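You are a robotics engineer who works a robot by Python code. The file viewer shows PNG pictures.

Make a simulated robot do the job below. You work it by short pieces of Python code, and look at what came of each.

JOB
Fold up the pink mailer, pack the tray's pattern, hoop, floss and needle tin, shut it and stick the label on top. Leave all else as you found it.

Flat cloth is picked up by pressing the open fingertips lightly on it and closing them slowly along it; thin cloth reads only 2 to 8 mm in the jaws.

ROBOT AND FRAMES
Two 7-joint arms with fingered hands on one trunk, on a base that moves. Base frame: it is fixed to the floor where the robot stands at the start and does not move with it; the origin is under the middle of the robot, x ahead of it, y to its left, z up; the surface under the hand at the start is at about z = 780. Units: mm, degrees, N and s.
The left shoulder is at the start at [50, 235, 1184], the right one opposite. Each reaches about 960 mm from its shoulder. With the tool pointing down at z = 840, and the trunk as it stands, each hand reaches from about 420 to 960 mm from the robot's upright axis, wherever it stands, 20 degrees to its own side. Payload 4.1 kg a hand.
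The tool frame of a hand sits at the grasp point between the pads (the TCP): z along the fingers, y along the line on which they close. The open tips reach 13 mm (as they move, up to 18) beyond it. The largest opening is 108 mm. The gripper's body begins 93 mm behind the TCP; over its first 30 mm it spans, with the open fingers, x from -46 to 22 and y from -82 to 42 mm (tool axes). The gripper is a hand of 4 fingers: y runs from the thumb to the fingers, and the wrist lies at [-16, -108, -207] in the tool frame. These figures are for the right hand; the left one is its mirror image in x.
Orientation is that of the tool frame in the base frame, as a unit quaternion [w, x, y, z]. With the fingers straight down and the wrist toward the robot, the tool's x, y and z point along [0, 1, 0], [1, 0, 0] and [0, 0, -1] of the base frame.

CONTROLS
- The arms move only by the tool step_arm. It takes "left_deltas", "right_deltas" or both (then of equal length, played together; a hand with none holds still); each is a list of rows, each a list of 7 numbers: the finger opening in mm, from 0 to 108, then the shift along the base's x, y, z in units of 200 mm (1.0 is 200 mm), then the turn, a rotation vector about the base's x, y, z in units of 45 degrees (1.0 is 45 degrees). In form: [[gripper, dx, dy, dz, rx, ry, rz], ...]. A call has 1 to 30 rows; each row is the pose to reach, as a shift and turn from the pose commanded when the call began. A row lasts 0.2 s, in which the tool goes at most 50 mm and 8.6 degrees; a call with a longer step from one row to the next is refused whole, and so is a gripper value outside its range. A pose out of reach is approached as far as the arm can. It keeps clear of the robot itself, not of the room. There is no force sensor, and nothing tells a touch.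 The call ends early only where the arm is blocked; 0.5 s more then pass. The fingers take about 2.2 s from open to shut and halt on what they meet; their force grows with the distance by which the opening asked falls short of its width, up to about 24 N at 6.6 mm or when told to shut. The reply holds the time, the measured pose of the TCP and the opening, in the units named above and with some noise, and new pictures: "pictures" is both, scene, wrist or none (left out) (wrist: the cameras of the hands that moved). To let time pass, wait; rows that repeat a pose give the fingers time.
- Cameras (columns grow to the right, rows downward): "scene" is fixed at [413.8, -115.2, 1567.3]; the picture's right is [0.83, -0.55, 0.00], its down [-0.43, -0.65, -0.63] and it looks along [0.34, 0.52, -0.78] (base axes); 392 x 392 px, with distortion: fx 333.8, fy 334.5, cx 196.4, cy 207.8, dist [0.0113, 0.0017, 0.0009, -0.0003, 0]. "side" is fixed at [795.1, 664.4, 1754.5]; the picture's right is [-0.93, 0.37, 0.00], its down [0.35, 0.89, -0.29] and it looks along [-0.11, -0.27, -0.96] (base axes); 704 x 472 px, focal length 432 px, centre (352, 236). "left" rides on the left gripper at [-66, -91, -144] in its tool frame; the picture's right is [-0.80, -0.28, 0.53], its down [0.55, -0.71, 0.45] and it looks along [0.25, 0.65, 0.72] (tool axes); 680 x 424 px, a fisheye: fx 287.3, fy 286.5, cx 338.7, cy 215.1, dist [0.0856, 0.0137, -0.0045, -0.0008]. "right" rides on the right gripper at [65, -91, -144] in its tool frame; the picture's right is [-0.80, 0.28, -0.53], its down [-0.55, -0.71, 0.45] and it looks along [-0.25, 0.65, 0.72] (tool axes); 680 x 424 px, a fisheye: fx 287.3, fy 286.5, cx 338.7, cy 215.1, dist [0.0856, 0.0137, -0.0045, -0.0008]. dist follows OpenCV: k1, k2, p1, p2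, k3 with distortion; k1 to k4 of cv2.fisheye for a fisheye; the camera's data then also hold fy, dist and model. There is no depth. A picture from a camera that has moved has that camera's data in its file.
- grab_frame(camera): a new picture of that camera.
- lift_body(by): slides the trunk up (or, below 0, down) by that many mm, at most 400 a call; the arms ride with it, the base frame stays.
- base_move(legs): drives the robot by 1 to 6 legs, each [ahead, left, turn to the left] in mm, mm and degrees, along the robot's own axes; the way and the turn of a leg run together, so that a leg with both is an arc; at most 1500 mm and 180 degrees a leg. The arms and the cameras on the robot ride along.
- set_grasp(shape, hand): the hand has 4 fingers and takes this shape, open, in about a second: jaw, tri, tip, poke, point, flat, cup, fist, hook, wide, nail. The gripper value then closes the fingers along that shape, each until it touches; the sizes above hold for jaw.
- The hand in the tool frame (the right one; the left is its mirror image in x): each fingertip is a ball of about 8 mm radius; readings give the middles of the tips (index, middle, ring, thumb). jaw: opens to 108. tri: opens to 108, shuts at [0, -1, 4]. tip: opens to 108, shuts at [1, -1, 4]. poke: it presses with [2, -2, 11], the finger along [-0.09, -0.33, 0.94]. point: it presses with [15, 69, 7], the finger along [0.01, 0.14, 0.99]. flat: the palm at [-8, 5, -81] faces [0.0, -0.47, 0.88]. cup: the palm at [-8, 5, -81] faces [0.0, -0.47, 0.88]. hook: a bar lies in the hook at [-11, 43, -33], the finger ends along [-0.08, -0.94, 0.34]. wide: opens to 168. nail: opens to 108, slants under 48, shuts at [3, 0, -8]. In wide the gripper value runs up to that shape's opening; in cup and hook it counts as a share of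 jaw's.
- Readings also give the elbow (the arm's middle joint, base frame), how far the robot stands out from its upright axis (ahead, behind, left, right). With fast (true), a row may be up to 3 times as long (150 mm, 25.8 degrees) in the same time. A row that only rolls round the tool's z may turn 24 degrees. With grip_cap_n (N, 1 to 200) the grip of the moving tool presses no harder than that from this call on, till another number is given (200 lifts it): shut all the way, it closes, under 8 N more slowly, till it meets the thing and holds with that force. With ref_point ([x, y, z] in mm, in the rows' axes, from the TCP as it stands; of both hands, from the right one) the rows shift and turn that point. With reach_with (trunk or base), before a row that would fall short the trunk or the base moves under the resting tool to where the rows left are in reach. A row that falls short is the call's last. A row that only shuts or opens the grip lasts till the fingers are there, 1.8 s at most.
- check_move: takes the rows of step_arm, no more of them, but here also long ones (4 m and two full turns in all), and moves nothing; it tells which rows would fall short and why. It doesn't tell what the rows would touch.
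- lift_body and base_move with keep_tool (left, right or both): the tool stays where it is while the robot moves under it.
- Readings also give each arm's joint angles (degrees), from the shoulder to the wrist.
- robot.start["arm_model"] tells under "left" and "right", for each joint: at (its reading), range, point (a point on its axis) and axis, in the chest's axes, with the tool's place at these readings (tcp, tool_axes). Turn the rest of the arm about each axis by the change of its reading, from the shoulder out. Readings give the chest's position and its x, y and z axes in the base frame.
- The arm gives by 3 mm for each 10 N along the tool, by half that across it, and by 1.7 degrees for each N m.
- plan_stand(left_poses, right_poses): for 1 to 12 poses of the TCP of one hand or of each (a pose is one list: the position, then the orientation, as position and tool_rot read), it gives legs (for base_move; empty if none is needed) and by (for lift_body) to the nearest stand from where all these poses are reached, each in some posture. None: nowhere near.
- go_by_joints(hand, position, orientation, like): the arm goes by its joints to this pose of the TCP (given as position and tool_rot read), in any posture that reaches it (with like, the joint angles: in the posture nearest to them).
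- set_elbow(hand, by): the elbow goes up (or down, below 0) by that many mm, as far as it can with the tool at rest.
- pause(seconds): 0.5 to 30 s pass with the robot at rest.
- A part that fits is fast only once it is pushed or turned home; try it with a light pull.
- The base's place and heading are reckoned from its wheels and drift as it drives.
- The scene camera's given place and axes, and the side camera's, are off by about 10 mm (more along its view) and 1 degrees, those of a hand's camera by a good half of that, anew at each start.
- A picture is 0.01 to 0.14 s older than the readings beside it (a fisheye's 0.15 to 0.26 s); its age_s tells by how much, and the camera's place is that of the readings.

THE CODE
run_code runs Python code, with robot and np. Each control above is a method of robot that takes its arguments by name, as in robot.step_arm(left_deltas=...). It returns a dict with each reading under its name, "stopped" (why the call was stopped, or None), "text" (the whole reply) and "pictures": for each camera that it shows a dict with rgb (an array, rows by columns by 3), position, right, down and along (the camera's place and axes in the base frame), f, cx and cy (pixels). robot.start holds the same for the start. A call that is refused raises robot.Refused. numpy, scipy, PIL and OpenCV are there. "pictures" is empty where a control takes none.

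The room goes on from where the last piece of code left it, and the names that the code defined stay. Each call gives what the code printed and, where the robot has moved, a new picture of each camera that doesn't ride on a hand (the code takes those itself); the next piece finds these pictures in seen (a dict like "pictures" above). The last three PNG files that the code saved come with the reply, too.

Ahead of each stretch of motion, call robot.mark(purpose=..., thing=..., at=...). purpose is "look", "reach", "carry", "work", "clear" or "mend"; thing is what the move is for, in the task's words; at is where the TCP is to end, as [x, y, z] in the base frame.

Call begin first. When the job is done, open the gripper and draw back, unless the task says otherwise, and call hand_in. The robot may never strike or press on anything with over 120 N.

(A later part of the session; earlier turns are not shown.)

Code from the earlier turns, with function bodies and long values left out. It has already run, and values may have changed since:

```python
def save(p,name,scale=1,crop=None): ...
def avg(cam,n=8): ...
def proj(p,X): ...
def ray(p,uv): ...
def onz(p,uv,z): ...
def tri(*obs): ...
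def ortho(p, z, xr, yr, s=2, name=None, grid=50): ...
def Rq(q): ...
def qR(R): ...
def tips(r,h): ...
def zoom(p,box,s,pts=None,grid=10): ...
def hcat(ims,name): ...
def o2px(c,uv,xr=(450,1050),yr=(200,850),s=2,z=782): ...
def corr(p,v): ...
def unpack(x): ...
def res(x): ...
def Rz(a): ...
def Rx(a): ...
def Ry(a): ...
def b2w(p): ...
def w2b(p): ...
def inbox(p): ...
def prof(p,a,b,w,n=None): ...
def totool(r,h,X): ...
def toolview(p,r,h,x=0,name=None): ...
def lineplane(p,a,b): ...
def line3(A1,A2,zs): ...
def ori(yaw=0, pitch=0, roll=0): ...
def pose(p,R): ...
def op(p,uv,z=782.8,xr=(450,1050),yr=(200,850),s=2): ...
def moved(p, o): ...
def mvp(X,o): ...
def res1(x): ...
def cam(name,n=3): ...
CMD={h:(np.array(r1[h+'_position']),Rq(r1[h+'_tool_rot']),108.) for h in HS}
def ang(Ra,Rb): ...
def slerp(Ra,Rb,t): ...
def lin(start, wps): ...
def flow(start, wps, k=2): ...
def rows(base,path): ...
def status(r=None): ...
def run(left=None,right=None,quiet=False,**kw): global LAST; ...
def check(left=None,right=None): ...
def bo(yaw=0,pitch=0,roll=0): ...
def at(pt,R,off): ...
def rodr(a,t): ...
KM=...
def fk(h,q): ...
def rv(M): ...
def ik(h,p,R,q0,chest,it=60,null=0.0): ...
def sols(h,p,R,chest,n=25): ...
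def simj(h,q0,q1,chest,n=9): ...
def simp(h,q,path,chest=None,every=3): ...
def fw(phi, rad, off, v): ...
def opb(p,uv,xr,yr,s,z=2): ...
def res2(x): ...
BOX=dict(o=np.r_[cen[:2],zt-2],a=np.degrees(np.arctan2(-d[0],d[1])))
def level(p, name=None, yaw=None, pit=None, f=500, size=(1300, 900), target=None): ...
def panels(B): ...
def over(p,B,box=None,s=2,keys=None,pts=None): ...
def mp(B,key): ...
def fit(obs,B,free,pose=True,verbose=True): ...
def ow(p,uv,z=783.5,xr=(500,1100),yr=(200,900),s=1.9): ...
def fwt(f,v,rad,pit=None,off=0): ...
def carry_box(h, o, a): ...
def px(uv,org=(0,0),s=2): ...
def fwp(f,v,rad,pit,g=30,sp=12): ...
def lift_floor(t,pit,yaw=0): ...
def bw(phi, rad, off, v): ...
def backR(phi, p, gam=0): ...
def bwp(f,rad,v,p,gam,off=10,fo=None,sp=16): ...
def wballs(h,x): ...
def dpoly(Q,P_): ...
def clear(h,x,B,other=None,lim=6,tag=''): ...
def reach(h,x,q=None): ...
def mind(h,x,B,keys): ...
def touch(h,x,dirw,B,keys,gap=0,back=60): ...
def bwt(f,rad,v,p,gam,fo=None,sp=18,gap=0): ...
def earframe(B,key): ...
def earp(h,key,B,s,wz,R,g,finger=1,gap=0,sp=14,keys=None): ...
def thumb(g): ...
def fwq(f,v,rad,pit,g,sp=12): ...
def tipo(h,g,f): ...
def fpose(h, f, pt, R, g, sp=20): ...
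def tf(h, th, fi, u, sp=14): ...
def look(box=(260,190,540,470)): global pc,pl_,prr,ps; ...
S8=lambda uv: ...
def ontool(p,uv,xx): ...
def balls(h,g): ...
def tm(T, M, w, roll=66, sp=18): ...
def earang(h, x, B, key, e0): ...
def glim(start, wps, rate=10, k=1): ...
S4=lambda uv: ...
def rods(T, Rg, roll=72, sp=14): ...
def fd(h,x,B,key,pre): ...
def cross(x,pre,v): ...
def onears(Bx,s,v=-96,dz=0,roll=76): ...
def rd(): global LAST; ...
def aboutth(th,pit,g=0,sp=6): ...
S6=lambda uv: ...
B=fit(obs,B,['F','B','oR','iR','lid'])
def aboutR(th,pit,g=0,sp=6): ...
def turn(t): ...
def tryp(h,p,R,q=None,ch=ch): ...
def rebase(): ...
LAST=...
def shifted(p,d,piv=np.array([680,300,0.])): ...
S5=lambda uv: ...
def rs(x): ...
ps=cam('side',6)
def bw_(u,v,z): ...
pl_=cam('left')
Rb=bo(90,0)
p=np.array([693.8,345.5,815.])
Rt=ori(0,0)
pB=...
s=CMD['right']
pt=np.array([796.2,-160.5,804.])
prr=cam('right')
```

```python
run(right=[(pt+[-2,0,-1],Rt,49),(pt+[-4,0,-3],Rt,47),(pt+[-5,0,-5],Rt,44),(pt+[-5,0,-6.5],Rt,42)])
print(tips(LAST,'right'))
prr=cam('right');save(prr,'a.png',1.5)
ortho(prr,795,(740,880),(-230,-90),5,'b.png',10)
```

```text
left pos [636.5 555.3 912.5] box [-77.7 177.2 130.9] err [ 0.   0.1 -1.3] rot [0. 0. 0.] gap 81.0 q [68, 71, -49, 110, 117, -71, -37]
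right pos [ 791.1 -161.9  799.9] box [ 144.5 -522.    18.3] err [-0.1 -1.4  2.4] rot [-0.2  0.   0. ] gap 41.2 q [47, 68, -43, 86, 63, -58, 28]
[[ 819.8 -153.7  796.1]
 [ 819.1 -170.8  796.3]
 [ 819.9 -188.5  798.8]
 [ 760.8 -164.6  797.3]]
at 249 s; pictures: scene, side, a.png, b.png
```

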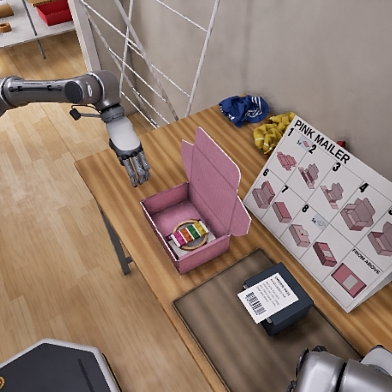

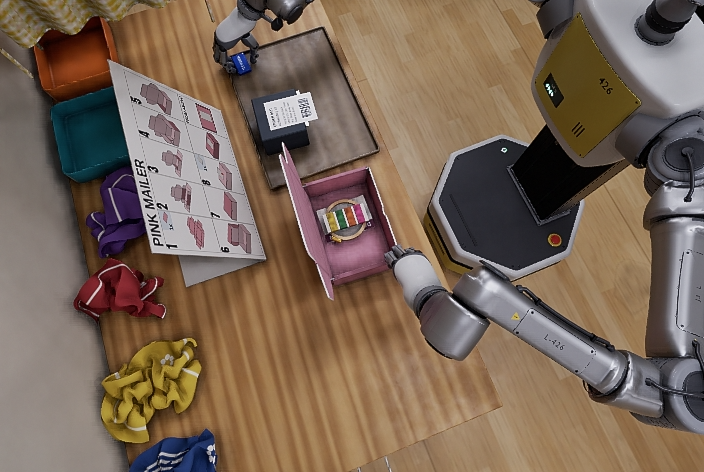

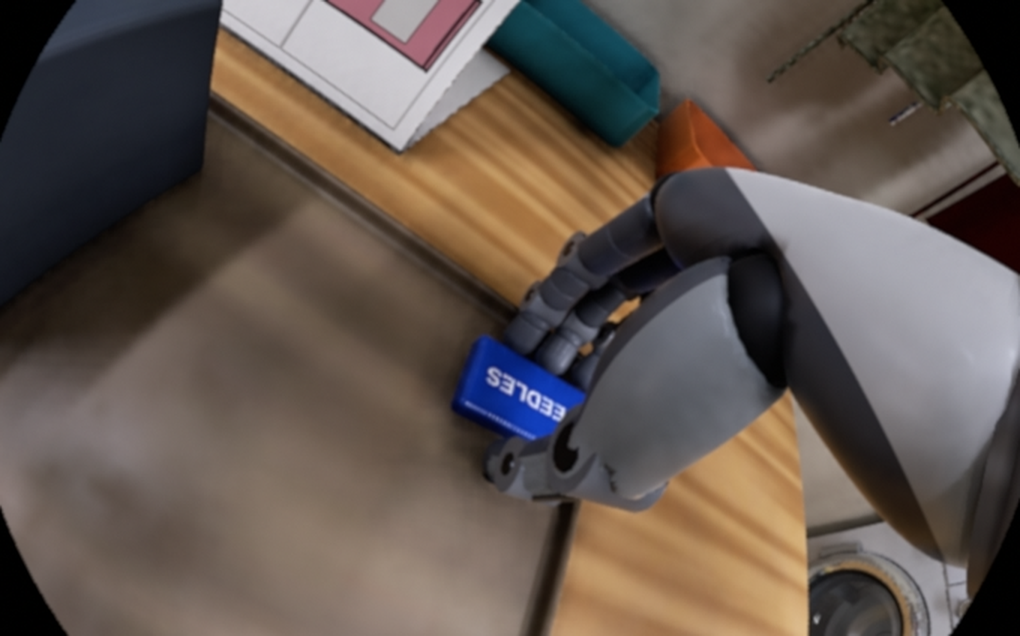

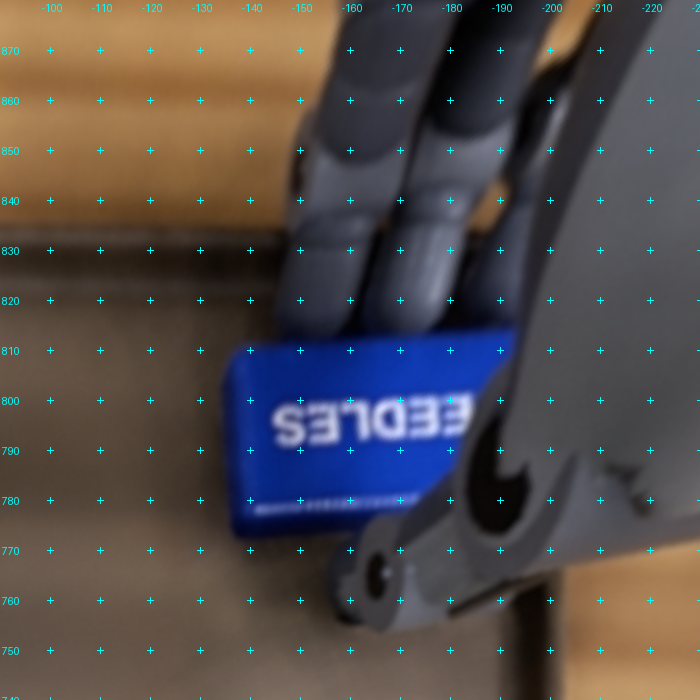

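```python
pg=pt+[-4,0.5,-7.5]
run(right=[(pg,Rt,36),(pg,Rt,22)],grip_cap_n=10)
print(tips(LAST,'right'))
robot.mark(purpose='carry',thing='needle tin',at=[698,437,797])
run(right=lin(CMD['right'],[(pg+[0,0.5,6],Rt,22,6),(pg+[-3,4,30],Rt,22,12)]))
print(tips(LAST,'right'))
look();save(prr,'a.png',1.5)
ortho(prr,823,(740,880),(-230,-90),5,'b.png',10)
```

```text
left pos [636.6 555.3 912.3] box [-77.6 177.2 130.7] err [ 0.1  0.1 -1.5] rot [0. 0. 0.] gap 81.0 q [68, 71, -49, 110, 117, -71, -37]
right pos [ 791.7 -160.9  799. ] box [ 145.  -521.    17.4] err [-0.5 -0.9  2.5] rot [ 0.  -0.2 -0.2] gap 33.9 q [47, 68, -43, 86, 63, -58, 28]
[[ 815.6 -153.   795.5]
 [ 816.  -171.1  795.4]
 [ 814.  -187.6  798.5]
 [ 769.1 -162.5  796.9]]
left pos [636.7 555.1 912.4] box [-77.5 177.  130.8] err [ 0.2 -0.1 -1.4] rot [ 0.1  0.  -0. ] gap 81.0 q [68, 71, -49, 110, 117, -71, -37]
right pos [ 789.2 -157.4  826.5] box [ 142.2 -517.7   44.9] err [ 0.  -1.4  0. ] rot [0. 0. 0.] gap 34.3 q [48, 70, -42, 88, 64, -60, 29]
[[ 813.1 -149.4  822.9]
 [ 813.5 -167.5  822.8]
 [ 811.6 -184.   825.9]
 [ 766.6 -159.1  824.5]]
at 252 s; pictures: scene, side, a.png, b.png
```

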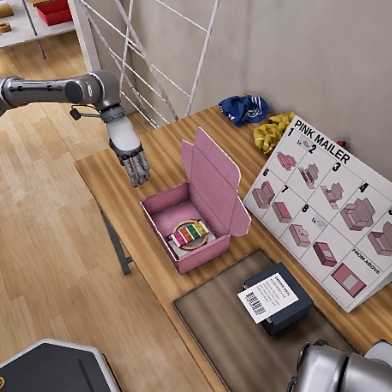

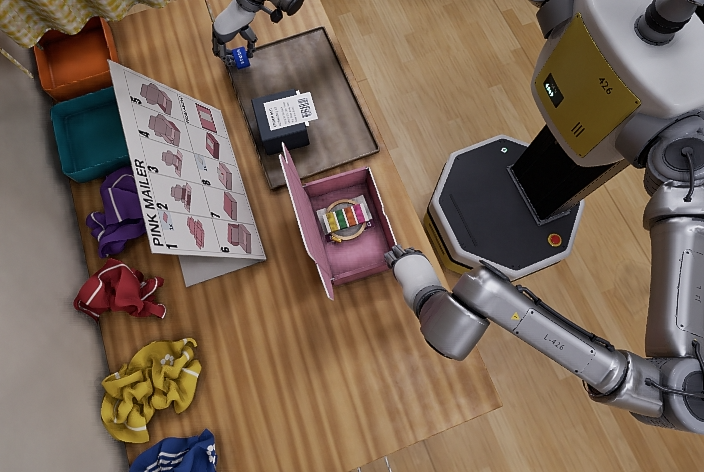

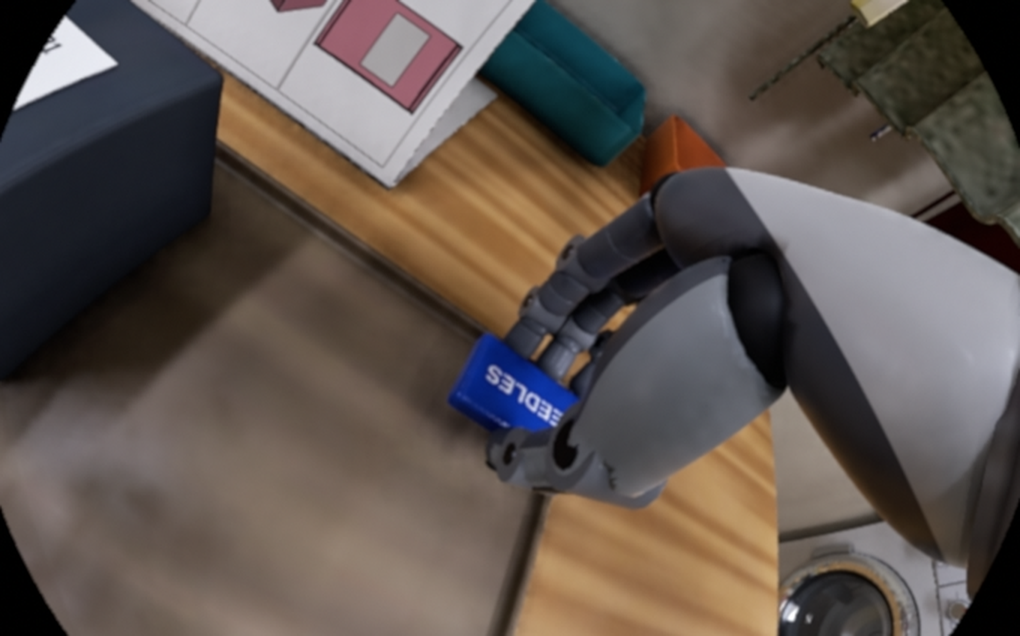

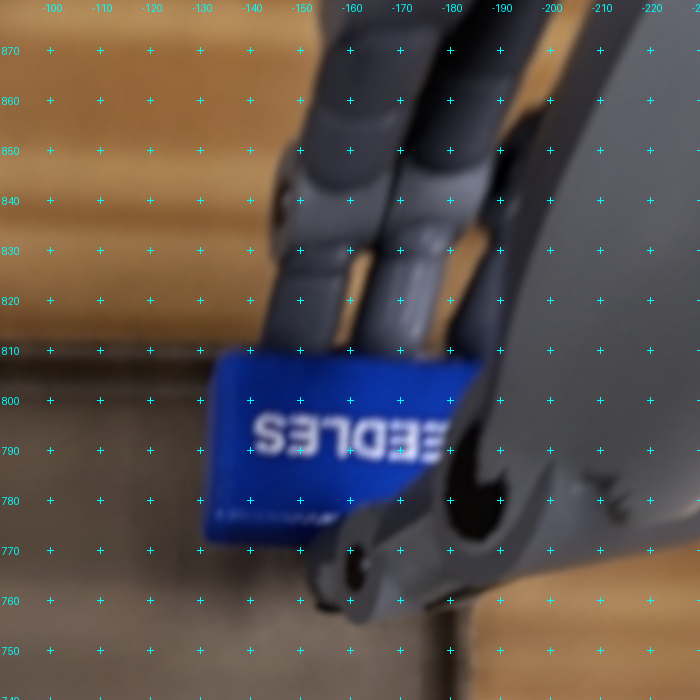

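```python
print(B)
ps=cam('side',6);pc=cam('scene',6)
over(ps,B,(250,120,430,320),5,None).save('a.png') if False else None
```

```text
{'F': 86, 'B': 87, 'eFL': 90, 'eFR': 90, 'eBL': 90, 'lid': -5, 'oL': 90, 'iL': 180, 'eBR': 90, 'oR': 90, 'iR': 180}
at 252 s; pictures: none, as the robot has not moved
```

```python
K_=['F','B','lid','tuck','dL','dR','oL','oR']
over(ps,B,(260,130,420,320),5,K_).save('a.png')
over(pc,B,(125,115,265,285),6,K_).save('b.png')
level(pl_,'c.png',f=700,target=b2w([78,60,160]))
```

```text
at 252 s; pictures: a.png, b.png, c.png
```

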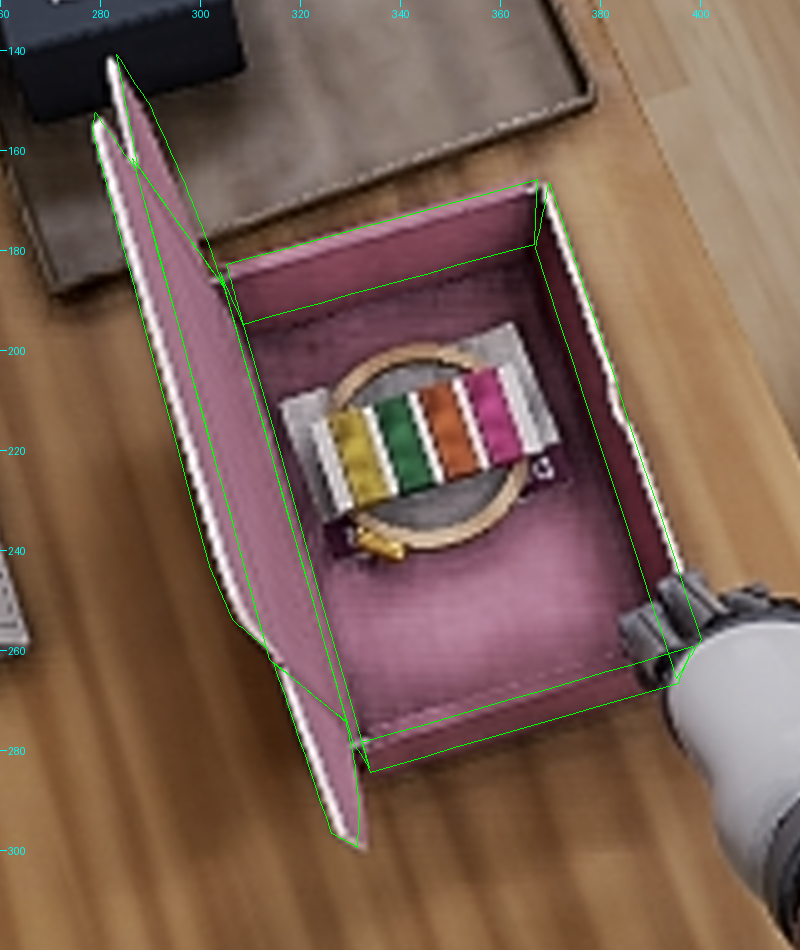

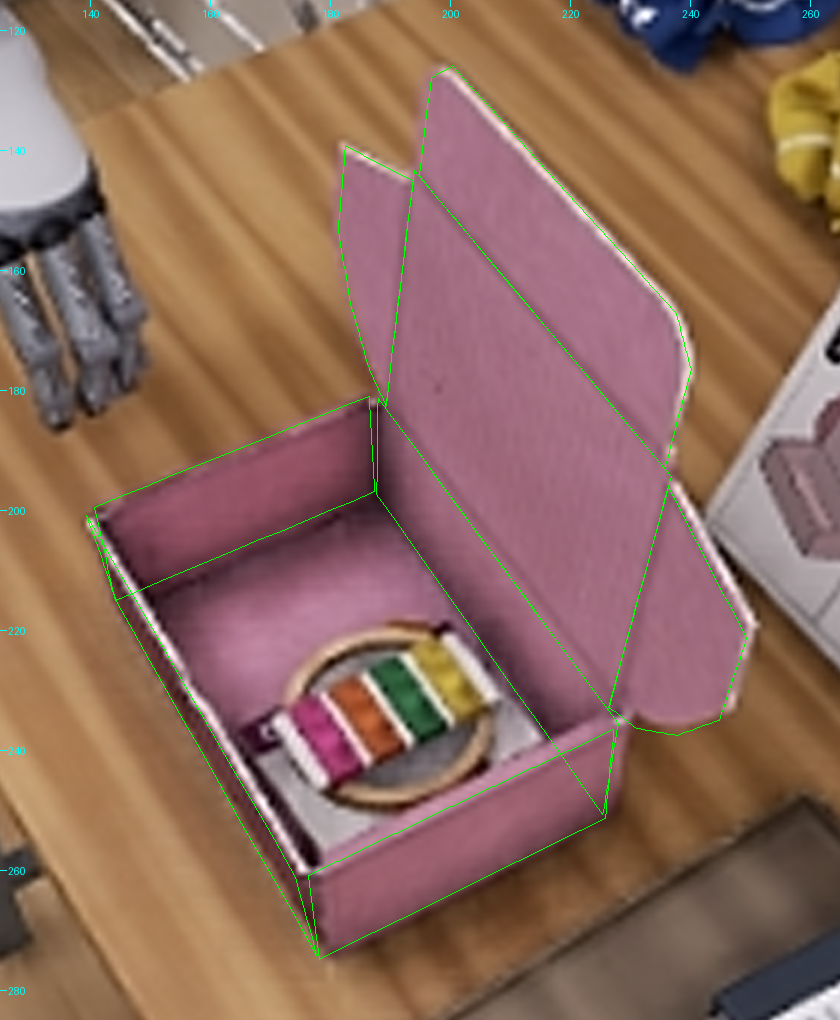

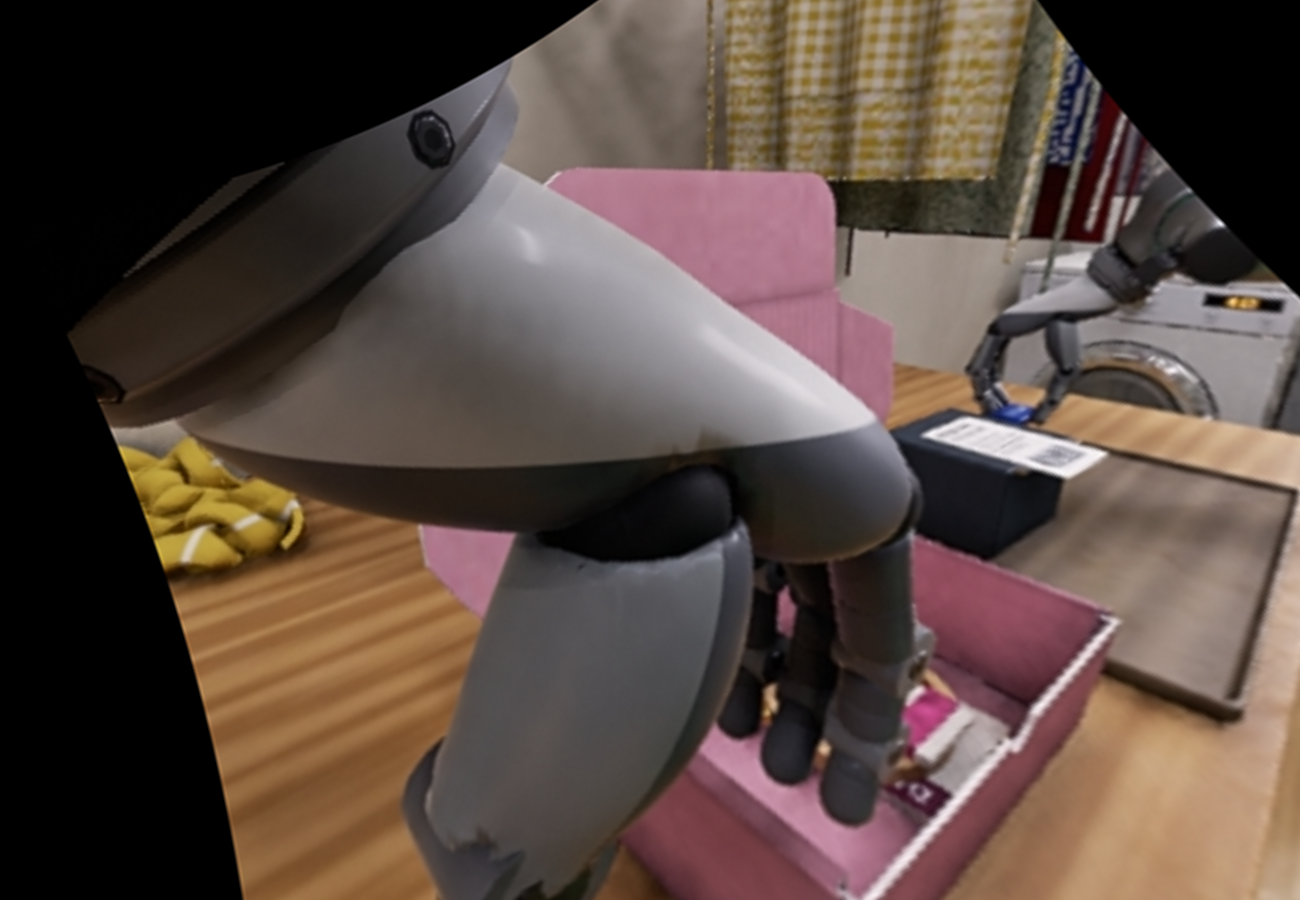

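```python
Hh=np.array([77.7,0,72.1])
def Av(t): t=np.radians(t);return np.array([-np.sin(t),0,np.cos(t)])
def Bst(th=-8,tk=0,d=0):
    b=dict(B);b.update(lid=th+3,tuck=tk,dL=d,dR=d);return b
def tuckpose(th,ph,p,g,s=42,v=0,yaw=0): return (b2w(Hh+144*Av(th)+s*Av(th+ph)+[0,v,0]),bo(yaw,p),g)
def dustpose(h,th,ph,g,a=100,b=40,al=30,comp=-25,back=0):
    sg=1 if h=='left' else -1
    M=Ry(-th)@Rz(sg*ph)
    R=M@Rx(-sg*al)@ori(0,comp)
    p=Hh+np.array([0,sg*104.5,0])+M@np.array([0,sg*b,a])-back*(M@Rx(-sg*al)@np.array([0,0,-1.]))
    return (b2w(p),Rz(BOX['a'])@R,g)
o,nm=balls('right',0)
for x,n_ in zip(o,nm): print(n_,np.round(x))
for al in(20,30,40):
  for comp in(-25,):
    print('al',al,comp)
    for th,ph in((-8,0),(-8,50),(0,100),(25,100),(45,100),(50,100)):
        xl=dustpose('left',th,ph,2,al=al,comp=comp);xr=dustpose('right',th,ph,2,al=al,comp=comp)
        clear('right',xr,Bst(th,64,ph),xl,8,'%d %d'%(th,ph))
```

```text
i0 [  9.  29. -85.  10.]
i0 [  9.  31. -70.  10.]
i0 [  9.  33. -54.  10.]
i1 [  9.  35. -39.  10.]
i1 [  9.  31. -30.   9.]
i1 [  9.  27. -21.   9.]
i2 [  9.  23. -12.   8.]
i2 [ 9. 18. -7.  8.]
i2 [ 9. 13. -1.  8.]
itip [9. 8. 4. 8.]
m0 [-10.  32. -80.  10.]
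m0 [-10.  36. -65.  10.]
m0 [-10.  40. -50.  10.]
m1 [-10.  44. -35.  10.]
m1 [-10.  38. -27.   9.]
m1 [-10.  32. -18.   9.]
m2 [-10.  26. -10.   8.]
m2 [-10.  20.  -5.   8.]
m2 [-10.  14.  -1.   8.]
mtip [-10.   8.   4.   8.]
r0 [-30.  30. -85.  10.]
r0 [-30.  33. -70.  10.]
r0 [-29.  37. -55.  10.]
r1 [-29.  40. -40.  10.]
r1 [-29.  35. -31.   9.]
r1 [-28.  30. -23.   9.]
r2 [-28.  25. -14.   8.]
r2 [-28.  19.  -9.   8.]
r2 [-28.  14.  -5.   8.]
rtip [-28.   8.   0.   8.]
t0 [   5.  -32. -100.   15.]
t0 [  4. -35. -84.  14.]
t0 [  4. -37. -69.  12.]
t1 [  3. -40. -53.  11.]
t1 [  3. -35. -41.  11.]
t1 [  2. -31. -29.  10.]
t2 [  2. -26. -17.  10.]
t2 [  2. -20. -10.   9.]
t2 [  1. -15.  -4.   8.]
ttip [ 1. -9.  3.  8.]
palm [-30.  20. -90.  17.]
palm [-12.  20. -90.  17.]
palm [  6.  20. -90.  17.]
palm [-30.   6. -99.  17.]
palm [-12.   6. -99.  17.]
palm [  6.   6. -99.  17.]
palm [ -30.   -8. -108.   17.]
palm [ -12.   -8. -108.   17.]
palm [   6.   -8. -108.   17.]
palm [ -30.  -22. -117.   17.]
palm [ -12.  -22. -117.   17.]
palm [   6.  -22. -117.   17.]
palm [ -30.  -36. -126.   17.]
palm [ -12.  -36. -126.   17.]
palm [   6.  -36. -126.   17.]
palm [ -30.  -50. -135.   17.]
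palm [ -12.  -50. -135.   17.]
palm [   6.  -50. -135.   17.]
flange [ -16.  -70. -156.   37.]
wrist [ -16. -108. -207.   58.]
camera [  68.  -99. -154.   24.]
bracket [  40.  -85. -158.    9.]
al 20 -25
-8 0 dR:mtip -3
-8 50 dR:itip -3
0 100 tuck:t0 -9; dR:mtip -3
25 100 tuck:t0 -9; dR:mtip -3
45 100 tuck:t0 -9; eFR:r2 7; dR:mtip -3; oR:r2 4; iR:r2 5
50 100 tuck:t0 -9; eFR:r2 -2; dR:mtip -3; oR:r2 -6; iR:r2 -5
al 30 -25
-8 0 dR:mtip -3
-8 50 dR:mtip -3
0 100 tuck:t0 2; dR:mtip -3; HAND:wrist-wrist 13
25 100 tuck:t0 1; dR:mtip -3; HAND:wrist-wrist 13
45 100 tuck:t0 1; eFR:r2 6; dR:mtip -3; oR:r2 3; iR:r2 3; HAND:wrist-wrist 13
50 100 tuck:t0 1; eFR:r2 -3; dR:mtip -3; oR:r2 -7; iR:r2 -6; HAND:wrist-wrist 13
al 40 -25
-8 0 dR:mtip -3
-8 50 dR:itip -3
0 100 dR:mtip -3; HAND:wrist-wrist 2
25 100 dR:mtip -3; HAND:wrist-wrist 2
45 100 eFR:r2 6; dR:mtip -3; oR:r2 2; iR:r2 3; HAND:wrist-wrist 2
50 100 eFR:r2 -2; dR:mtip -3; oR:r2 -7; iR:r2 -6; HAND:wrist-wrist 2
at 252 s; pictures: none, as the robot has not moved
```

```python
DP=dict(a=105,b=36,al=32,comp=-30)
for th,ph in((-8,0),(-8,50),(0,98),(25,98),(42,98),(47,98)):
    xl=dustpose('left',th,ph,2,**DP);xr=dustpose('right',th,ph,2,**DP)
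    clear('right',xr,Bst(th,64,ph),xl,8,'%d %d'%(th,ph))
Rtb=bo(0,0)
tinp=bw_(-4,66,797)
pTin=flow(CMD['right'],[(np.array([760,-120,905.]),Rt,22,30),(np.array([690,60,925.]),Rt,22,45),(np.array([672,330,915.]),Rtb,22,45),(bw_(-10,60,895),Rtb,22,35),(bw_(-4,66,840),Rtb,22,22),(bw_(-4,66,806),Rtb,22,12)],2)
pUp=lin((tinp,Rtb,45),[(bw_(-8,62,900),Rtb,45,35),(bw_(0,30,1040),bo(0,-5),50,45),(b2w([75,0,305]),bo(0,-8),50,45),tuckpose(-8,0,-8,40)+(20,)])
pTk=[tuckpose(-8,f,-8+f*0.78,2) for f in np.linspace(0,112,16)]
pTo=lin(pTk[-1],[dustpose('right',-8,0,40,back=60,**DP)+(40,),dustpose('right',-8,0,40,**DP)+(20,)])
def dseq(h): return [dustpose(h,-8+8*f/98,f,2,**DP) for f in np.linspace(0,98,14)]+[dustpose(h,t,98,2,**DP) for t in np.linspace(5,45,9)]
ch=np.array(LAST['chest position'])
for dz in(0,120):
    print('==== dz',dz)
    c=ch+[0,0,dz]
    q=simp('right',np.array(LAST['right_joint angles']),pTin,ch,every=12)
    print('up');q=simp('right',q,pUp,c,every=5);print('tuck');q=simp('right',q,pTk,c,every=3);print('to');q=simp('right',q,pTo,c,every=4);print('dust');q=simp('right',q,dseq('right'),c,every=4)
    print('L');q=simp('left',np.array(LAST['left_joint angles']),lin(CMD['left'],[dustpose('left',-8,0,40,back=60,**DP)+(40,)]),c,every=5);q=simp('left',q,dseq('left'),c,every=4)
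```

```text
-8 0 dR:mtip -3
-8 50 dR:itip -3
0 98 tuck:t1 1; dR:mtip -3
25 98 tuck:t1 1; dR:mtip -3
42 98 tuck:t1 1; dR:mtip -3
47 98 tuck:t1 1; dR:mtip -3; oR:r2 5; iR:r2 6
==== dz 0
0 [49, 71, -42, 91, 64, -62, 31] e0.000 mg 53 elbow [ 339.3 -229.8 1008.2]
12 [82, 56, -71, 125, 57, -87, 90] e0.000 mg 19 elbow [ 460.  -119.4 1097.4]
24 [94, 23, -92, 99, 55, -80, 109] e0.000 mg 35 elbow [ 528.3  102.  1097.7]
25 [93, 22, -93, 99, 54, -80, 109] e0.000 mg 35 elbow [ 528.9  102.  1087.1]
up
0 [94, 23, -91, 100, 56, -81, 108] e0.000 mg 34 elbow [ 528.    98.7 1102.5]
5 [111, 32, -85, 99, 79, -82, 96] e0.000 mg 33 elbow [ 496.1   74.6 1227.7]
10 [113, 31, -85, 75, 89, -81, 74] e0.000 mg 34 elbow [ 489.3   86.9 1244.3]
12 [110, 30, -86, 73, 87, -79, 73] e0.000 mg 36 elbow [ 499.1   90.8 1222.6]
tuck
0 [110, 30, -85, 73, 87, -79, 73] e0.000 mg 36 elbow [ 499.5   90.5 1221.6]
3 [110, 36, -90, 94, 66, -76, 93] e0.000 mg 39 elbow [ 493.    50.7 1228.9]
6 [107, 37, -93, 107, 43, -83, 108] e0.000 mg 32 elbow [ 499.2   35.9 1207.3]
9 [100, 35, -95, 112, 18, -95, 114] e0.000 mg 20 elbow [ 514.7   37.3 1155.9]
12 [86, 30, -93, 108, -11, -103, 108] e0.000 mg 12 elbow [ 524.4   38.7 1057.7]
15 [67, 24, -81, 95, -47, -94, 98] e0.000 mg 21 elbow [498.1  38.8 925.8]
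to
0 [62, 25, -72, 100, -44, -89, 93] e0.000 mg 26 elbow [485.4  26.4 901. ]
4 [55, 25, -48, 113, -12, -86, 73] e0.000 mg 29 elbow [466.6  10.4 872.2]
8 [61, 33, -35, 112, 32, -90, 71] e0.000 mg 25 elbow [480.7 -36.7 935.1]
12 [73, 46, -39, 94, 78, -84, 66] e0.000 mg 31 elbow [ 480.3  -86.9 1037.4]
16 [82, 45, -49, 68, 105, -88, 52] e0.000 mg 27 elbow [ 493.3  -62.6 1084.8]
18 [80, 45, -52, 71, 105, -83, 53] e0.000 mg 32 elbow [ 494.   -61.9 1071.8]
dust
0 [80, 45, -53, 71, 105, -83, 53] e0.000 mg 32 elbow [ 493.7  -62.5 1073.9]
4 [80, 57, -62, 100, 89, -70, 100] e0.000 mg 44 elbow [ 456.  -125.2 1095.9]
8 [83, 56, -68, 115, 71, -79, 146] e0.000 mg 26 elbow [ 459.  -118.8 1109.8]
12 [77, 41, -57, 115, 58, -110, 172] e0.092 mg 0 elbow [ 500.6  -45.1 1043.6]
13 [73, 34, -52, 113, 53, -115, 172] e0.203 mg 0 elbow [ 508.5  -10.1 1005.9]
14 [69, 30, -50, 117, 42, -115, 172] e0.250 mg 0 elbow [503.3  -0.2 968.2]
15 [64, 27, -48, 120, 31, -115, 172] e0.287 mg 0 elbow [494.9  12.1 931.8]
16 [59, 23, -47, 122, 18, -115, 169] e0.308 mg 0 elbow [482.3  26.5 894.6]
17 [49, 11, -40, 119, -9, -115, 149] e0.265 mg 0 elbow [444.6  80.5 822.5]
20 [26, -9, -32, 117, -47, -96, 127] e0.000 mg 14 elbow [306.1 187.7 721.2]
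22 [17, -7, -36, 116, -55, -81, 135] e0.000 mg 16 elbow [256.5 168.9 695. ]
L
0 [69, 68, -50, 104, 117, -74, -32] e0.000 mg 40 elbow [ 394.   858.3 1078.4]
5 [79, 57, -54, 79, 116, -84, -4] e0.000 mg 31 elbow [ 453.4  792.9 1096.8]
10 [91, 40, -58, 39, 113, -97, 15] e0.000 mg 18 elbow [ 507.3  677.3 1132.3]
11 [95, 31, -45, 18, 98, -104, 13] e0.017 mg 11 elbow [ 517.8  632.9 1135.1]
0 [98, 20, -46, 2, 95, -101, 2] e0.085 mg 0 elbow [ 521.4  539.8 1146. ]
1 [114, 3, -46, 2, 92, -98, -18] e1.207 mg 0 elbow [ 470.4  405.1 1204.8]
2 [158, -23, -38, 2, 100, -103, -64] e3.311 mg 0 elbow [ 239.3  231.5 1259.3]
3 [170, -23, -42, 2, 97, -114, -172] e3.017 mg 0 elbow [ 151.6  224.6 1279.4]
4 [170, -23, -41, 2, 97, -105, -172] e2.992 mg 0 elbow [ 152.   224.4 1278.9]
5 [170, -23, -40, 2, 100, -113, -172] e2.887 mg 0 elbow [ 151.1  225.  1280.1]
6 [170, -23, -45, 2, 94, -107, -172] e2.820 mg 0 elbow [ 153.   223.7 1277.7]
7 [170, -23, -40, 2, 99, -108, -172] e2.786 mg 0 elbow [ 151.5  224.7 1279.6]
8 [170, -23, -45, 2, 95, -111, -172] e2.668 mg 0 elbow [ 152.9  223.8 1277.8]
9 [170, -23, -44, 2, 96, -105, -172] e2.668 mg 0 elbow [ 152.8  223.9 1278. ]
10 [170, -23, -44, 2, 96, -110, -172] e2.576 mg 0 elbow [ 152.5  224.1 1278.3]
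11 [170, -23, -47, 2, 93, -107, -172] e2.544 mg 0 elbow [ 153.6  223.4 1277. ]
12 [170, -23, -45, 2, 95, -107, -172] e2.520 mg 0 elbow [ 152.9  223.8 1277.8]
13 [170, -23, -47, 2, 93, -108, -172] e2.458 mg 0 elbow [ 153.6  223.4 1277. ]
14 [170, -23, -46, 2, 93, -105, -172] e2.495 mg 0 elbow [ 153.5  223.5 1277.2]
15 [170, -23, -45, 2, 94, -107, -172] e2.482 mg 0 elbow [ 153.   223.7 1277.7]
16 [170, -23, -47, 2, 93, -106, -172] e2.487 mg 0 elbow [ 153.5  223.5 1277.2]
17 [170, -23, -45, 2, 94, -105, -172] e2.521 mg 0 elbow [ 153.   223.7 1277.7]
18 [170, -23, -45, 2, 94, -106, -172] e2.524 mg 0 elbow [ 153.   223.8 1277.7]
19 [170, -23, -46, 2, 94, -104, -172] e2.556 mg 0 elbow [ 153.1  223.7 1277.6]
20 [170, -23, -45, 2, 95, -104, -172] e2.594 mg 0 elbow [ 152.8  223.9 1277.9]
21 [170, -23, -45, 2, 95, -104, -172] e2.617 mg 0 elbow [ 152.9  223.8 1277.9]
22 [170, -23, -45, 2, 95, -103, -172] e2.665 mg 0 elbow [ 152.8  223.9 1277.9]
==== dz 120
0 [49, 71, -42, 91, 64, -62, 31] e0.000 mg 53 elbow [ 339.3 -229.8 1008.2]
12 [82, 56, -71, 125, 57, -87, 90] e0.000 mg 19 elbow [ 460.  -119.4 1097.4]
24 [94, 23, -92, 99, 55, -80, 109] e0.000 mg 35 elbow [ 528.3  102.  1097.7]
25 [93, 22, -93, 99, 54, -80, 109] e0.000 mg 35 elbow [ 528.9  102.  1087.1]
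up
0 [83, 18, -96, 94, 45, -77, 111] e0.000 mg 38 elbow [ 525.6  108.5 1135.9]
5 [97, 29, -85, 102, 64, -83, 102] e0.000 mg 32 elbow [ 523.2   69.3 1252.4]
10 [102, 31, -86, 84, 78, -77, 83] e0.000 mg 38 elbow [ 513.9   65.4 1294.3]
12 [100, 29, -87, 81, 76, -74, 81] e0.000 mg 41 elbow [ 520.    72.6 1271.2]
tuck
0 [99, 29, -86, 81, 75, -75, 81] e0.000 mg 40 elbow [ 520.2   72.4 1270. ]
3 [98, 33, -90, 98, 52, -76, 100] e0.000 mg 39 elbow [ 518.1   43.1 1263.8]
6 [92, 33, -93, 106, 28, -87, 111] e0.000 mg 28 elbow [ 522.4   34.9 1223.3]
9 [82, 29, -93, 106, 1, -97, 111] e0.000 mg 18 elbow [ 521.9   36.7 1145.8]
12 [65, 23, -86, 97, -32, -96, 102] e0.000 mg 19 elbow [ 491.7   38.8 1030. ]
15 [51, 18, -76, 82, -64, -85, 105] e0.000 mg 30 elbow [441.8  51.1 942.6]
to
0 [47, 19, -69, 88, -60, -79, 100] e0.000 mg 36 elbow [427.5  37.1 928.1]
4 [41, 21, -50, 107, -26, -73, 76] e0.000 mg 37 elbow [405.7  10.8 911.7]
8 [47, 28, -36, 111, 19, -81, 67] e0.000 mg 33 elbow [434.5 -29.  963.1]
12 [58, 40, -35, 96, 65, -81, 62] e0.000 mg 34 elbow [ 462.   -79.7 1059. ]
16 [69, 41, -44, 72, 95, -84, 49] e0.000 mg 31 elbow [ 486.   -65.8 1119.6]
18 [68, 40, -49, 73, 95, -79, 50] e0.000 mg 36 elbow [ 486.6  -60.1 1109.1]
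dust
0 [68, 41, -49, 73, 96, -78, 50] e0.000 mg 37 elbow [ 486.7  -61.3 1112.1]
4 [65, 51, -58, 101, 75, -67, 99] e0.000 mg 43 elbow [ 451.2 -124.5 1119.1]
8 [62, 48, -59, 114, 52, -83, 143] e0.000 mg 29 elbow [ 453.7 -111.3 1091.9]
12 [55, 29, -50, 113, 32, -114, 165] e0.000 mg 1 elbow [ 465.3  -12.7 1002.1]
13 [53, 21, -45, 109, 24, -115, 165] e0.134 mg 0 elbow [460.8  29.3 975.1]
14 [45, 12, -40, 109, 4, -115, 153] e0.141 mg 0 elbow [428.2  65.9 923.9]
16 [30, -5, -30, 109, -29, -107, 131] e0.000 mg 8 elbow [334.9 162.4 851.2]
20 [12, -7, -35, 109, -51, -78, 138] e0.000 mg 16 elbow [222.1 164.6 803.8]
22 [5, -6, -36, 105, -63, -64, 151] e0.000 mg 17 elbow [180.6 151.9 793.3]
L
0 [60, 65, -55, 105, 109, -65, -36] e0.000 mg 39 elbow [ 390.   859.2 1142. ]
5 [69, 54, -55, 82, 110, -76, -8] e0.000 mg 39 elbow [ 449.   798.3 1151.4]
10 [80, 40, -56, 47, 109, -89, 14] e0.000 mg 26 elbow [ 504.4  701.  1179.2]
11 [83, 35, -56, 33, 108, -92, 15] e0.000 mg 23 elbow [ 517.2  660.4 1190.4]
0 [77, 36, -56, 45, 107, -86, 21] e0.000 mg 29 elbow [ 510.4  679.5 1154.7]
4 [69, 54, -61, 88, 92, -64, 72] e0.000 mg 51 elbow [ 450.   796.6 1149.7]
8 [66, 59, -64, 109, 64, -66, 124] e0.000 mg 35 elbow [ 427.4  823.2 1143.8]
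12 [57, 47, -55, 115, 43, -94, 157] e0.000 mg 15 elbow [ 443.8  777.1 1066.4]
16 [35, 27, -38, 120, 4, -102, 146] e0.001 mg 13 elbow [373.7 701.1 901.8]
20 [11, 5, -26, 118, -29, -70, 128] e0.000 mg 26 elbow [224.6 590.7 799. ]
22 [2, 0, -23, 114, -39, -49, 130] e0.000 mg 23 elbow [165.  557.2 788.1]
at 252 s; pictures: none, as the robot has not moved
```

```python
def dseq(h,n1=14,n2=7):
    return [dustpose(h,-8+23*(f/98)**1.5,f,2,**DP) for f in np.linspace(0,98,n1)]+[dustpose(h,t,98,2,**DP) for t in np.linspace(19.5,44,n2)]
for dz in(200,280):
    print('==== dz',dz)
    c=ch+[0,0,dz]
    q=np.array([83,18,-96,94,45,-77,111.])
    print('up');q=simp('right',q,pUp,c,every=6);print('tuck');q=simp('right',q,pTk,c,every=3);print('to');q=simp('right',q,pTo,c,every=6);print('dust');q=simp('right',q,dseq('right'),c,every=3)
    print('L');q=simp('left',np.array(LAST['left_joint angles']),lin(CMD['left'],[dustpose('left',-8,0,40,back=60,**DP)+(40,)]),c,every=5);q=simp('left',q,dseq('left'),c,every=3)
```

```text
==== dz 200
up
0 [74, 14, -98, 85, 36, -74, 110] e0.000 mg 37 elbow [ 510.2  116.7 1148.4]
6 [89, 28, -83, 102, 59, -84, 101] e0.000 mg 31 elbow [ 527.2   60.9 1281.6]
12 [91, 27, -86, 81, 66, -73, 84] e0.000 mg 42 elbow [ 527.6   69.1 1289.5]
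tuck
0 [91, 27, -85, 81, 66, -73, 84] e0.000 mg 42 elbow [ 527.7   68.9 1288.4]
3 [88, 30, -89, 96, 42, -77, 101] e0.000 mg 38 elbow [ 525.1   42.3 1271.5]
6 [80, 29, -91, 102, 17, -87, 109] e0.000 mg 28 elbow [ 520.9   35.4 1218.6]
9 [68, 25, -89, 99, -12, -93, 107] e0.000 mg 22 elbow [ 499.7   37.4 1130.5]
12 [53, 19, -81, 87, -44, -88, 103] e0.000 mg 27 elbow [ 449.3   46.6 1033.5]
15 [44, 13, -74, 70, -73, -82, 114] e0.000 mg 33 elbow [407.7  68.5 981.9]
to
0 [40, 16, -69, 77, -70, -76, 109] e0.000 mg 39 elbow [395.   49.9 972.2]
6 [37, 23, -46, 106, -11, -68, 74] e0.000 mg 38 elbow [383.1 -10.4 977.6]
12 [52, 38, -38, 95, 60, -75, 60] e0.000 mg 40 elbow [ 443.7  -77.4 1096. ]
18 [62, 36, -48, 69, 90, -75, 45] e0.000 mg 40 elbow [ 479.   -46.8 1141.7]
dust
0 [62, 36, -48, 69, 90, -75, 45] e0.000 mg 40 elbow [ 479.3  -47.9 1144. ]
3 [57, 45, -54, 93, 73, -65, 84] e0.000 mg 50 elbow [ 444.8 -106.7 1137. ]
6 [51, 46, -55, 108, 47, -71, 121] e0.000 mg 36 elbow [ 421.9 -118.  1105.3]
9 [40, 32, -49, 114, 20, -91, 139] e0.000 mg 24 elbow [ 395.1  -60.6 1014.6]
12 [26, 6, -37, 108, -17, -100, 137] e0.000 mg 15 elbow [322.5  87.5 916.8]
15 [14, -7, -33, 103, -42, -83, 137] e0.000 mg 16 elbow [237.  161.2 887.2]
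18 [4, -7, -34, 100, -57, -65, 149] e0.000 mg 16 elbow [178.8 158.5 874.2]
20 [0, -6, -33, 95, -70, -54, 162] e0.000 mg 10 elbow [152.4 153.5 870.5]
L
0 [54, 61, -58, 102, 104, -60, -41] e0.000 mg 42 elbow [ 389.5  851.4 1181.8]
5 [63, 51, -56, 79, 106, -72, -11] e0.000 mg 43 elbow [ 446.7  791.1 1188. ]
10 [74, 37, -55, 44, 105, -85, 10] e0.000 mg 30 elbow [ 504.3  691.1 1214.7]
11 [78, 30, -53, 28, 103, -88, 9] e0.000 mg 26 elbow [ 519.3  642.8 1229.1]
0 [73, 30, -54, 37, 102, -83, 14] e0.000 mg 32 elbow [ 511.2  654.6 1192.8]
3 [63, 47, -57, 78, 91, -64, 57] e0.000 mg 51 elbow [ 456.4  772.2 1174.9]
6 [56, 55, -61, 101, 65, -56, 100] e0.000 mg 43 elbow [ 415.7  820.1 1164. ]
9 [43, 49, -53, 112, 35, -70, 131] e0.000 mg 32 elbow [ 384.5  813.5 1089.8]
12 [28, 27, -39, 114, 4, -89, 138] e0.000 mg 26 elbow [335.9 713.4 958.5]
15 [14, 8, -28, 112, -21, -77, 129] e0.000 mg 31 elbow [245.6 605.1 886.1]
18 [2, 0, -23, 108, -35, -53, 129] e0.000 mg 23 elbow [169.9 559.1 868.6]
20 [-3, -6, -18, 103, -45, -34, 133] e0.000 mg 17 elbow [133.2 523.8 868.8]
==== dz 280
up
0 [67, 9, -101, 74, 31, -67, 110] e0.000 mg 32 elbow [ 487.1  134.3 1173.9]
6 [78, 24, -82, 98, 47, -85, 99] e0.000 mg 30 elbow [ 521.1   63.  1277.1]
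12 [81, 23, -84, 78, 57, -72, 84] e0.000 mg 43 elbow [ 525.3   72.6 1299.5]
tuck
0 [81, 23, -83, 78, 56, -72, 83] e0.000 mg 43 elbow [ 525.2   72.5 1298.5]
3 [77, 26, -87, 91, 32, -77, 99] e0.000 mg 38 elbow [ 518.    45.9 1271.3]
6 [68, 24, -88, 94, 5, -85, 105] e0.000 mg 30 elbow [ 500.    39.7 1210.3]
9 [55, 20, -84, 88, -25, -86, 104] e0.000 mg 29 elbow [ 459.3   45.5 1128.1]
12 [44, 14, -78, 75, -55, -81, 109] e0.000 mg 34 elbow [ 408.2   63.2 1062.9]
15 [40, 8, -74, 54, -80, -81, 125] e0.000 mg 31 elbow [ 382.5   98.4 1037.9]
to
0 [37, 12, -69, 64, -77, -74, 121] e0.000 mg 35 elbow [ 373.1   71.6 1031.2]
6 [32, 23, -50, 97, -19, -58, 80] e0.000 mg 46 elbow [ 354.5  -10.6 1034.5]
12 [48, 37, -44, 91, 57, -65, 58] e0.000 mg 50 elbow [ 429.2  -77.5 1151.4]
18 [58, 31, -48, 61, 87, -71, 38] e0.000 mg 44 elbow [ 473.4  -23.8 1185.8]
dust
0 [58, 31, -49, 61, 87, -71, 38] e0.000 mg 44 elbow [ 473.6  -24.3 1186.6]
3 [50, 40, -53, 87, 68, -61, 79] e0.000 mg 54 elbow [ 432.1  -88.3 1167. ]
6 [42, 39, -53, 102, 39, -67, 115] e0.000 mg 42 elbow [ 395.9  -95.3 1121.9]
9 [30, 24, -45, 106, 9, -83, 131] e0.000 mg 32 elbow [ 344.8  -25.4 1033.2]
12 [18, 1, -34, 99, -25, -85, 135] e0.000 mg 24 elbow [268.3 111.8 971.9]
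15 [8, -7, -32, 94, -46, -70, 144] e0.000 mg 16 elbow [203.4 160.1 958.7]
18 [1, -8, -30, 88, -65, -53, 160] e0.000 mg 12 elbow [156.4 162.  952.3]
20 [-1, -7, -29, 81, -82, -46, 172] e0.112 mg 0 elbow [143.4 152.9 949.9]
L
0 [50, 56, -61, 96, 101, -56, -46] e0.000 mg 48 elbow [ 389.8  836.7 1220.7]
5 [58, 46, -57, 73, 102, -68, -17] e0.000 mg 47 elbow [ 445.3  774.  1224.7]
10 [71, 29, -52, 30, 101, -82, 0] e0.000 mg 28 elbow [ 509.5  649.  1259. ]
11 [69, 28, -45, 33, 93, -85, 9] e0.039 mg 30 elbow [ 520.6  602.7 1276.5]
0 [67, 24, -44, 31, 91, -81, 9] e0.033 mg 29 elbow [ 515.7  586.5 1248.8]
3 [53, 39, -47, 71, 81, -66, 51] e0.000 mg 49 elbow [ 445.5  742.4 1181.4]
6 [43, 45, -50, 94, 55, -59, 91] e0.000 mg 50 elbow [ 394.6  790.  1153. ]
9 [31, 38, -44, 104, 25, -69, 120] e0.000 mg 40 elbow [ 345.3  768.8 1080.1]
12 [19, 17, -32, 105, -6, -78, 129] e0.000 mg 37 elbow [279.2 657.8 987.6]
15 [7, 3, -24, 102, -27, -62, 128] e0.000 mg 26 elbow [202.8 575.7 953.6]
18 [-2, -5, -18, 96, -42, -37, 133] e0.000 mg 18 elbow [144.  530.3 948.5]
20 [-5, -16, -5, 89, -58, -14, 138] e0.000 mg 7 elbow [123.7 467.3 960.1]
at 252 s; pictures: none, as the robot has not moved
```

```python
pL=flow(CMD['left'],[(b2w([-45,245,110]),bo(-50,-10),60,12),(b2w([10,270,70]),bo(-10,-20,-20),44,12)],2)
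pLp=[CMD['left']]*0+pL
for i,x in enumerate(pTin): clear('right',x,B,pLp[min(i,len(pLp)-1)],10,str(np.round(x[0])))
for x in pL[::3]: clear('left',x,B,None,10,'L')
check(left=pLp,right=pTin)
```

```text
[ 782. -147.  846.] 
[ 775. -138.  866.] 
[ 767. -127.  884.] 
[ 757. -110.  899.] 
[746. -82. 908.] 
[732. -48. 913.] 
[718. -12. 917.] 
[705.  24. 921.] 
[694.  61. 923.] 
[688.  99. 923.] 
[685. 137. 922.] 
[682. 176. 921.] 
[680. 214. 919.] 
[677. 253. 918.] 
[675. 291. 916.] 
[675. 325. 914.] 
[678. 355. 910.] 
[682. 381. 905.] 
[687. 405. 899.] 
[692. 423. 890.] 
[695. 433. 876.] 
[697. 436. 859.] 
[698. 437. 843.] 
[699. 438. 829.] 
[699. 438. 817.] 
[699. 438. 806.] floor:itip 10
L 
L 
L 
L 
L 
26 rows: every row is in reach
left fingertips at the last pose, as now bent (base frame): [[770.0, 613.0, 835.0], [775.0, 630.0, 829.0], [781.0, 645.0, 825.0], [691.0, 660.0, 862.0]]
right fingertips at the last pose, as now bent (base frame): [[724.0, 442.0, 802.0], [722.0, 424.0, 802.0], [719.0, 407.0, 806.0], [676.0, 437.0, 804.0]]
at 252 s; pictures: scene, side
```

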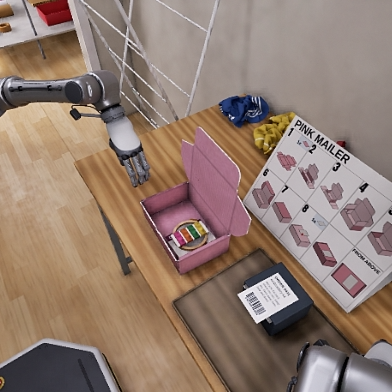

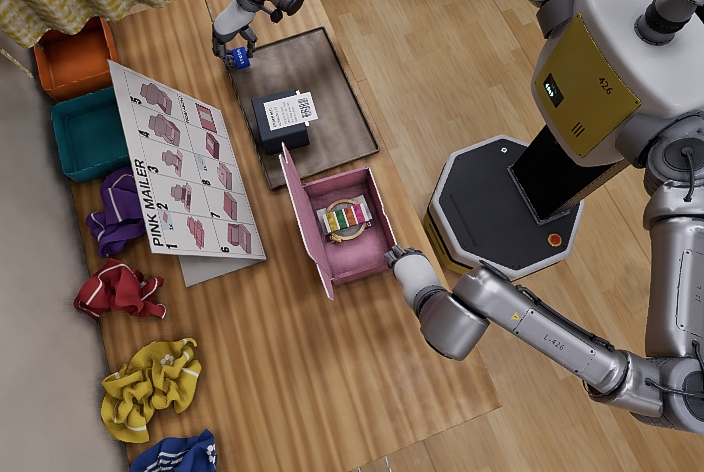

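```python
robot.mark(purpose='carry',thing='needle tin',at=[699,438,797])
run(left=pLp,right=pTin)
look();save(prr,'a.png',1.5)
ortho(prr,800,(600,800),(300,520),3,'b.png',20)
save(ps,'c.png',2)
```

```text
left pos [732.  637.9 850.2] box [  9.5 268.5  68.6] err [-0.7 -1.5 -1.4] rot [ 0.1  0.1 -0.2] gap 45.7 q [69, 67, -62, 89, 103, -69, 22]
right pos [698.7 435.4 806.4] box [-4.4 63.7 24.8] err [-0.6 -2.2  0.4] rot [-0.1 -0.2 -0.2] gap 33.2 q [77, 19, -75, 98, 41, -94, 98]
at 258 s; pictures: scene, side, a.png, b.png, c.png
```

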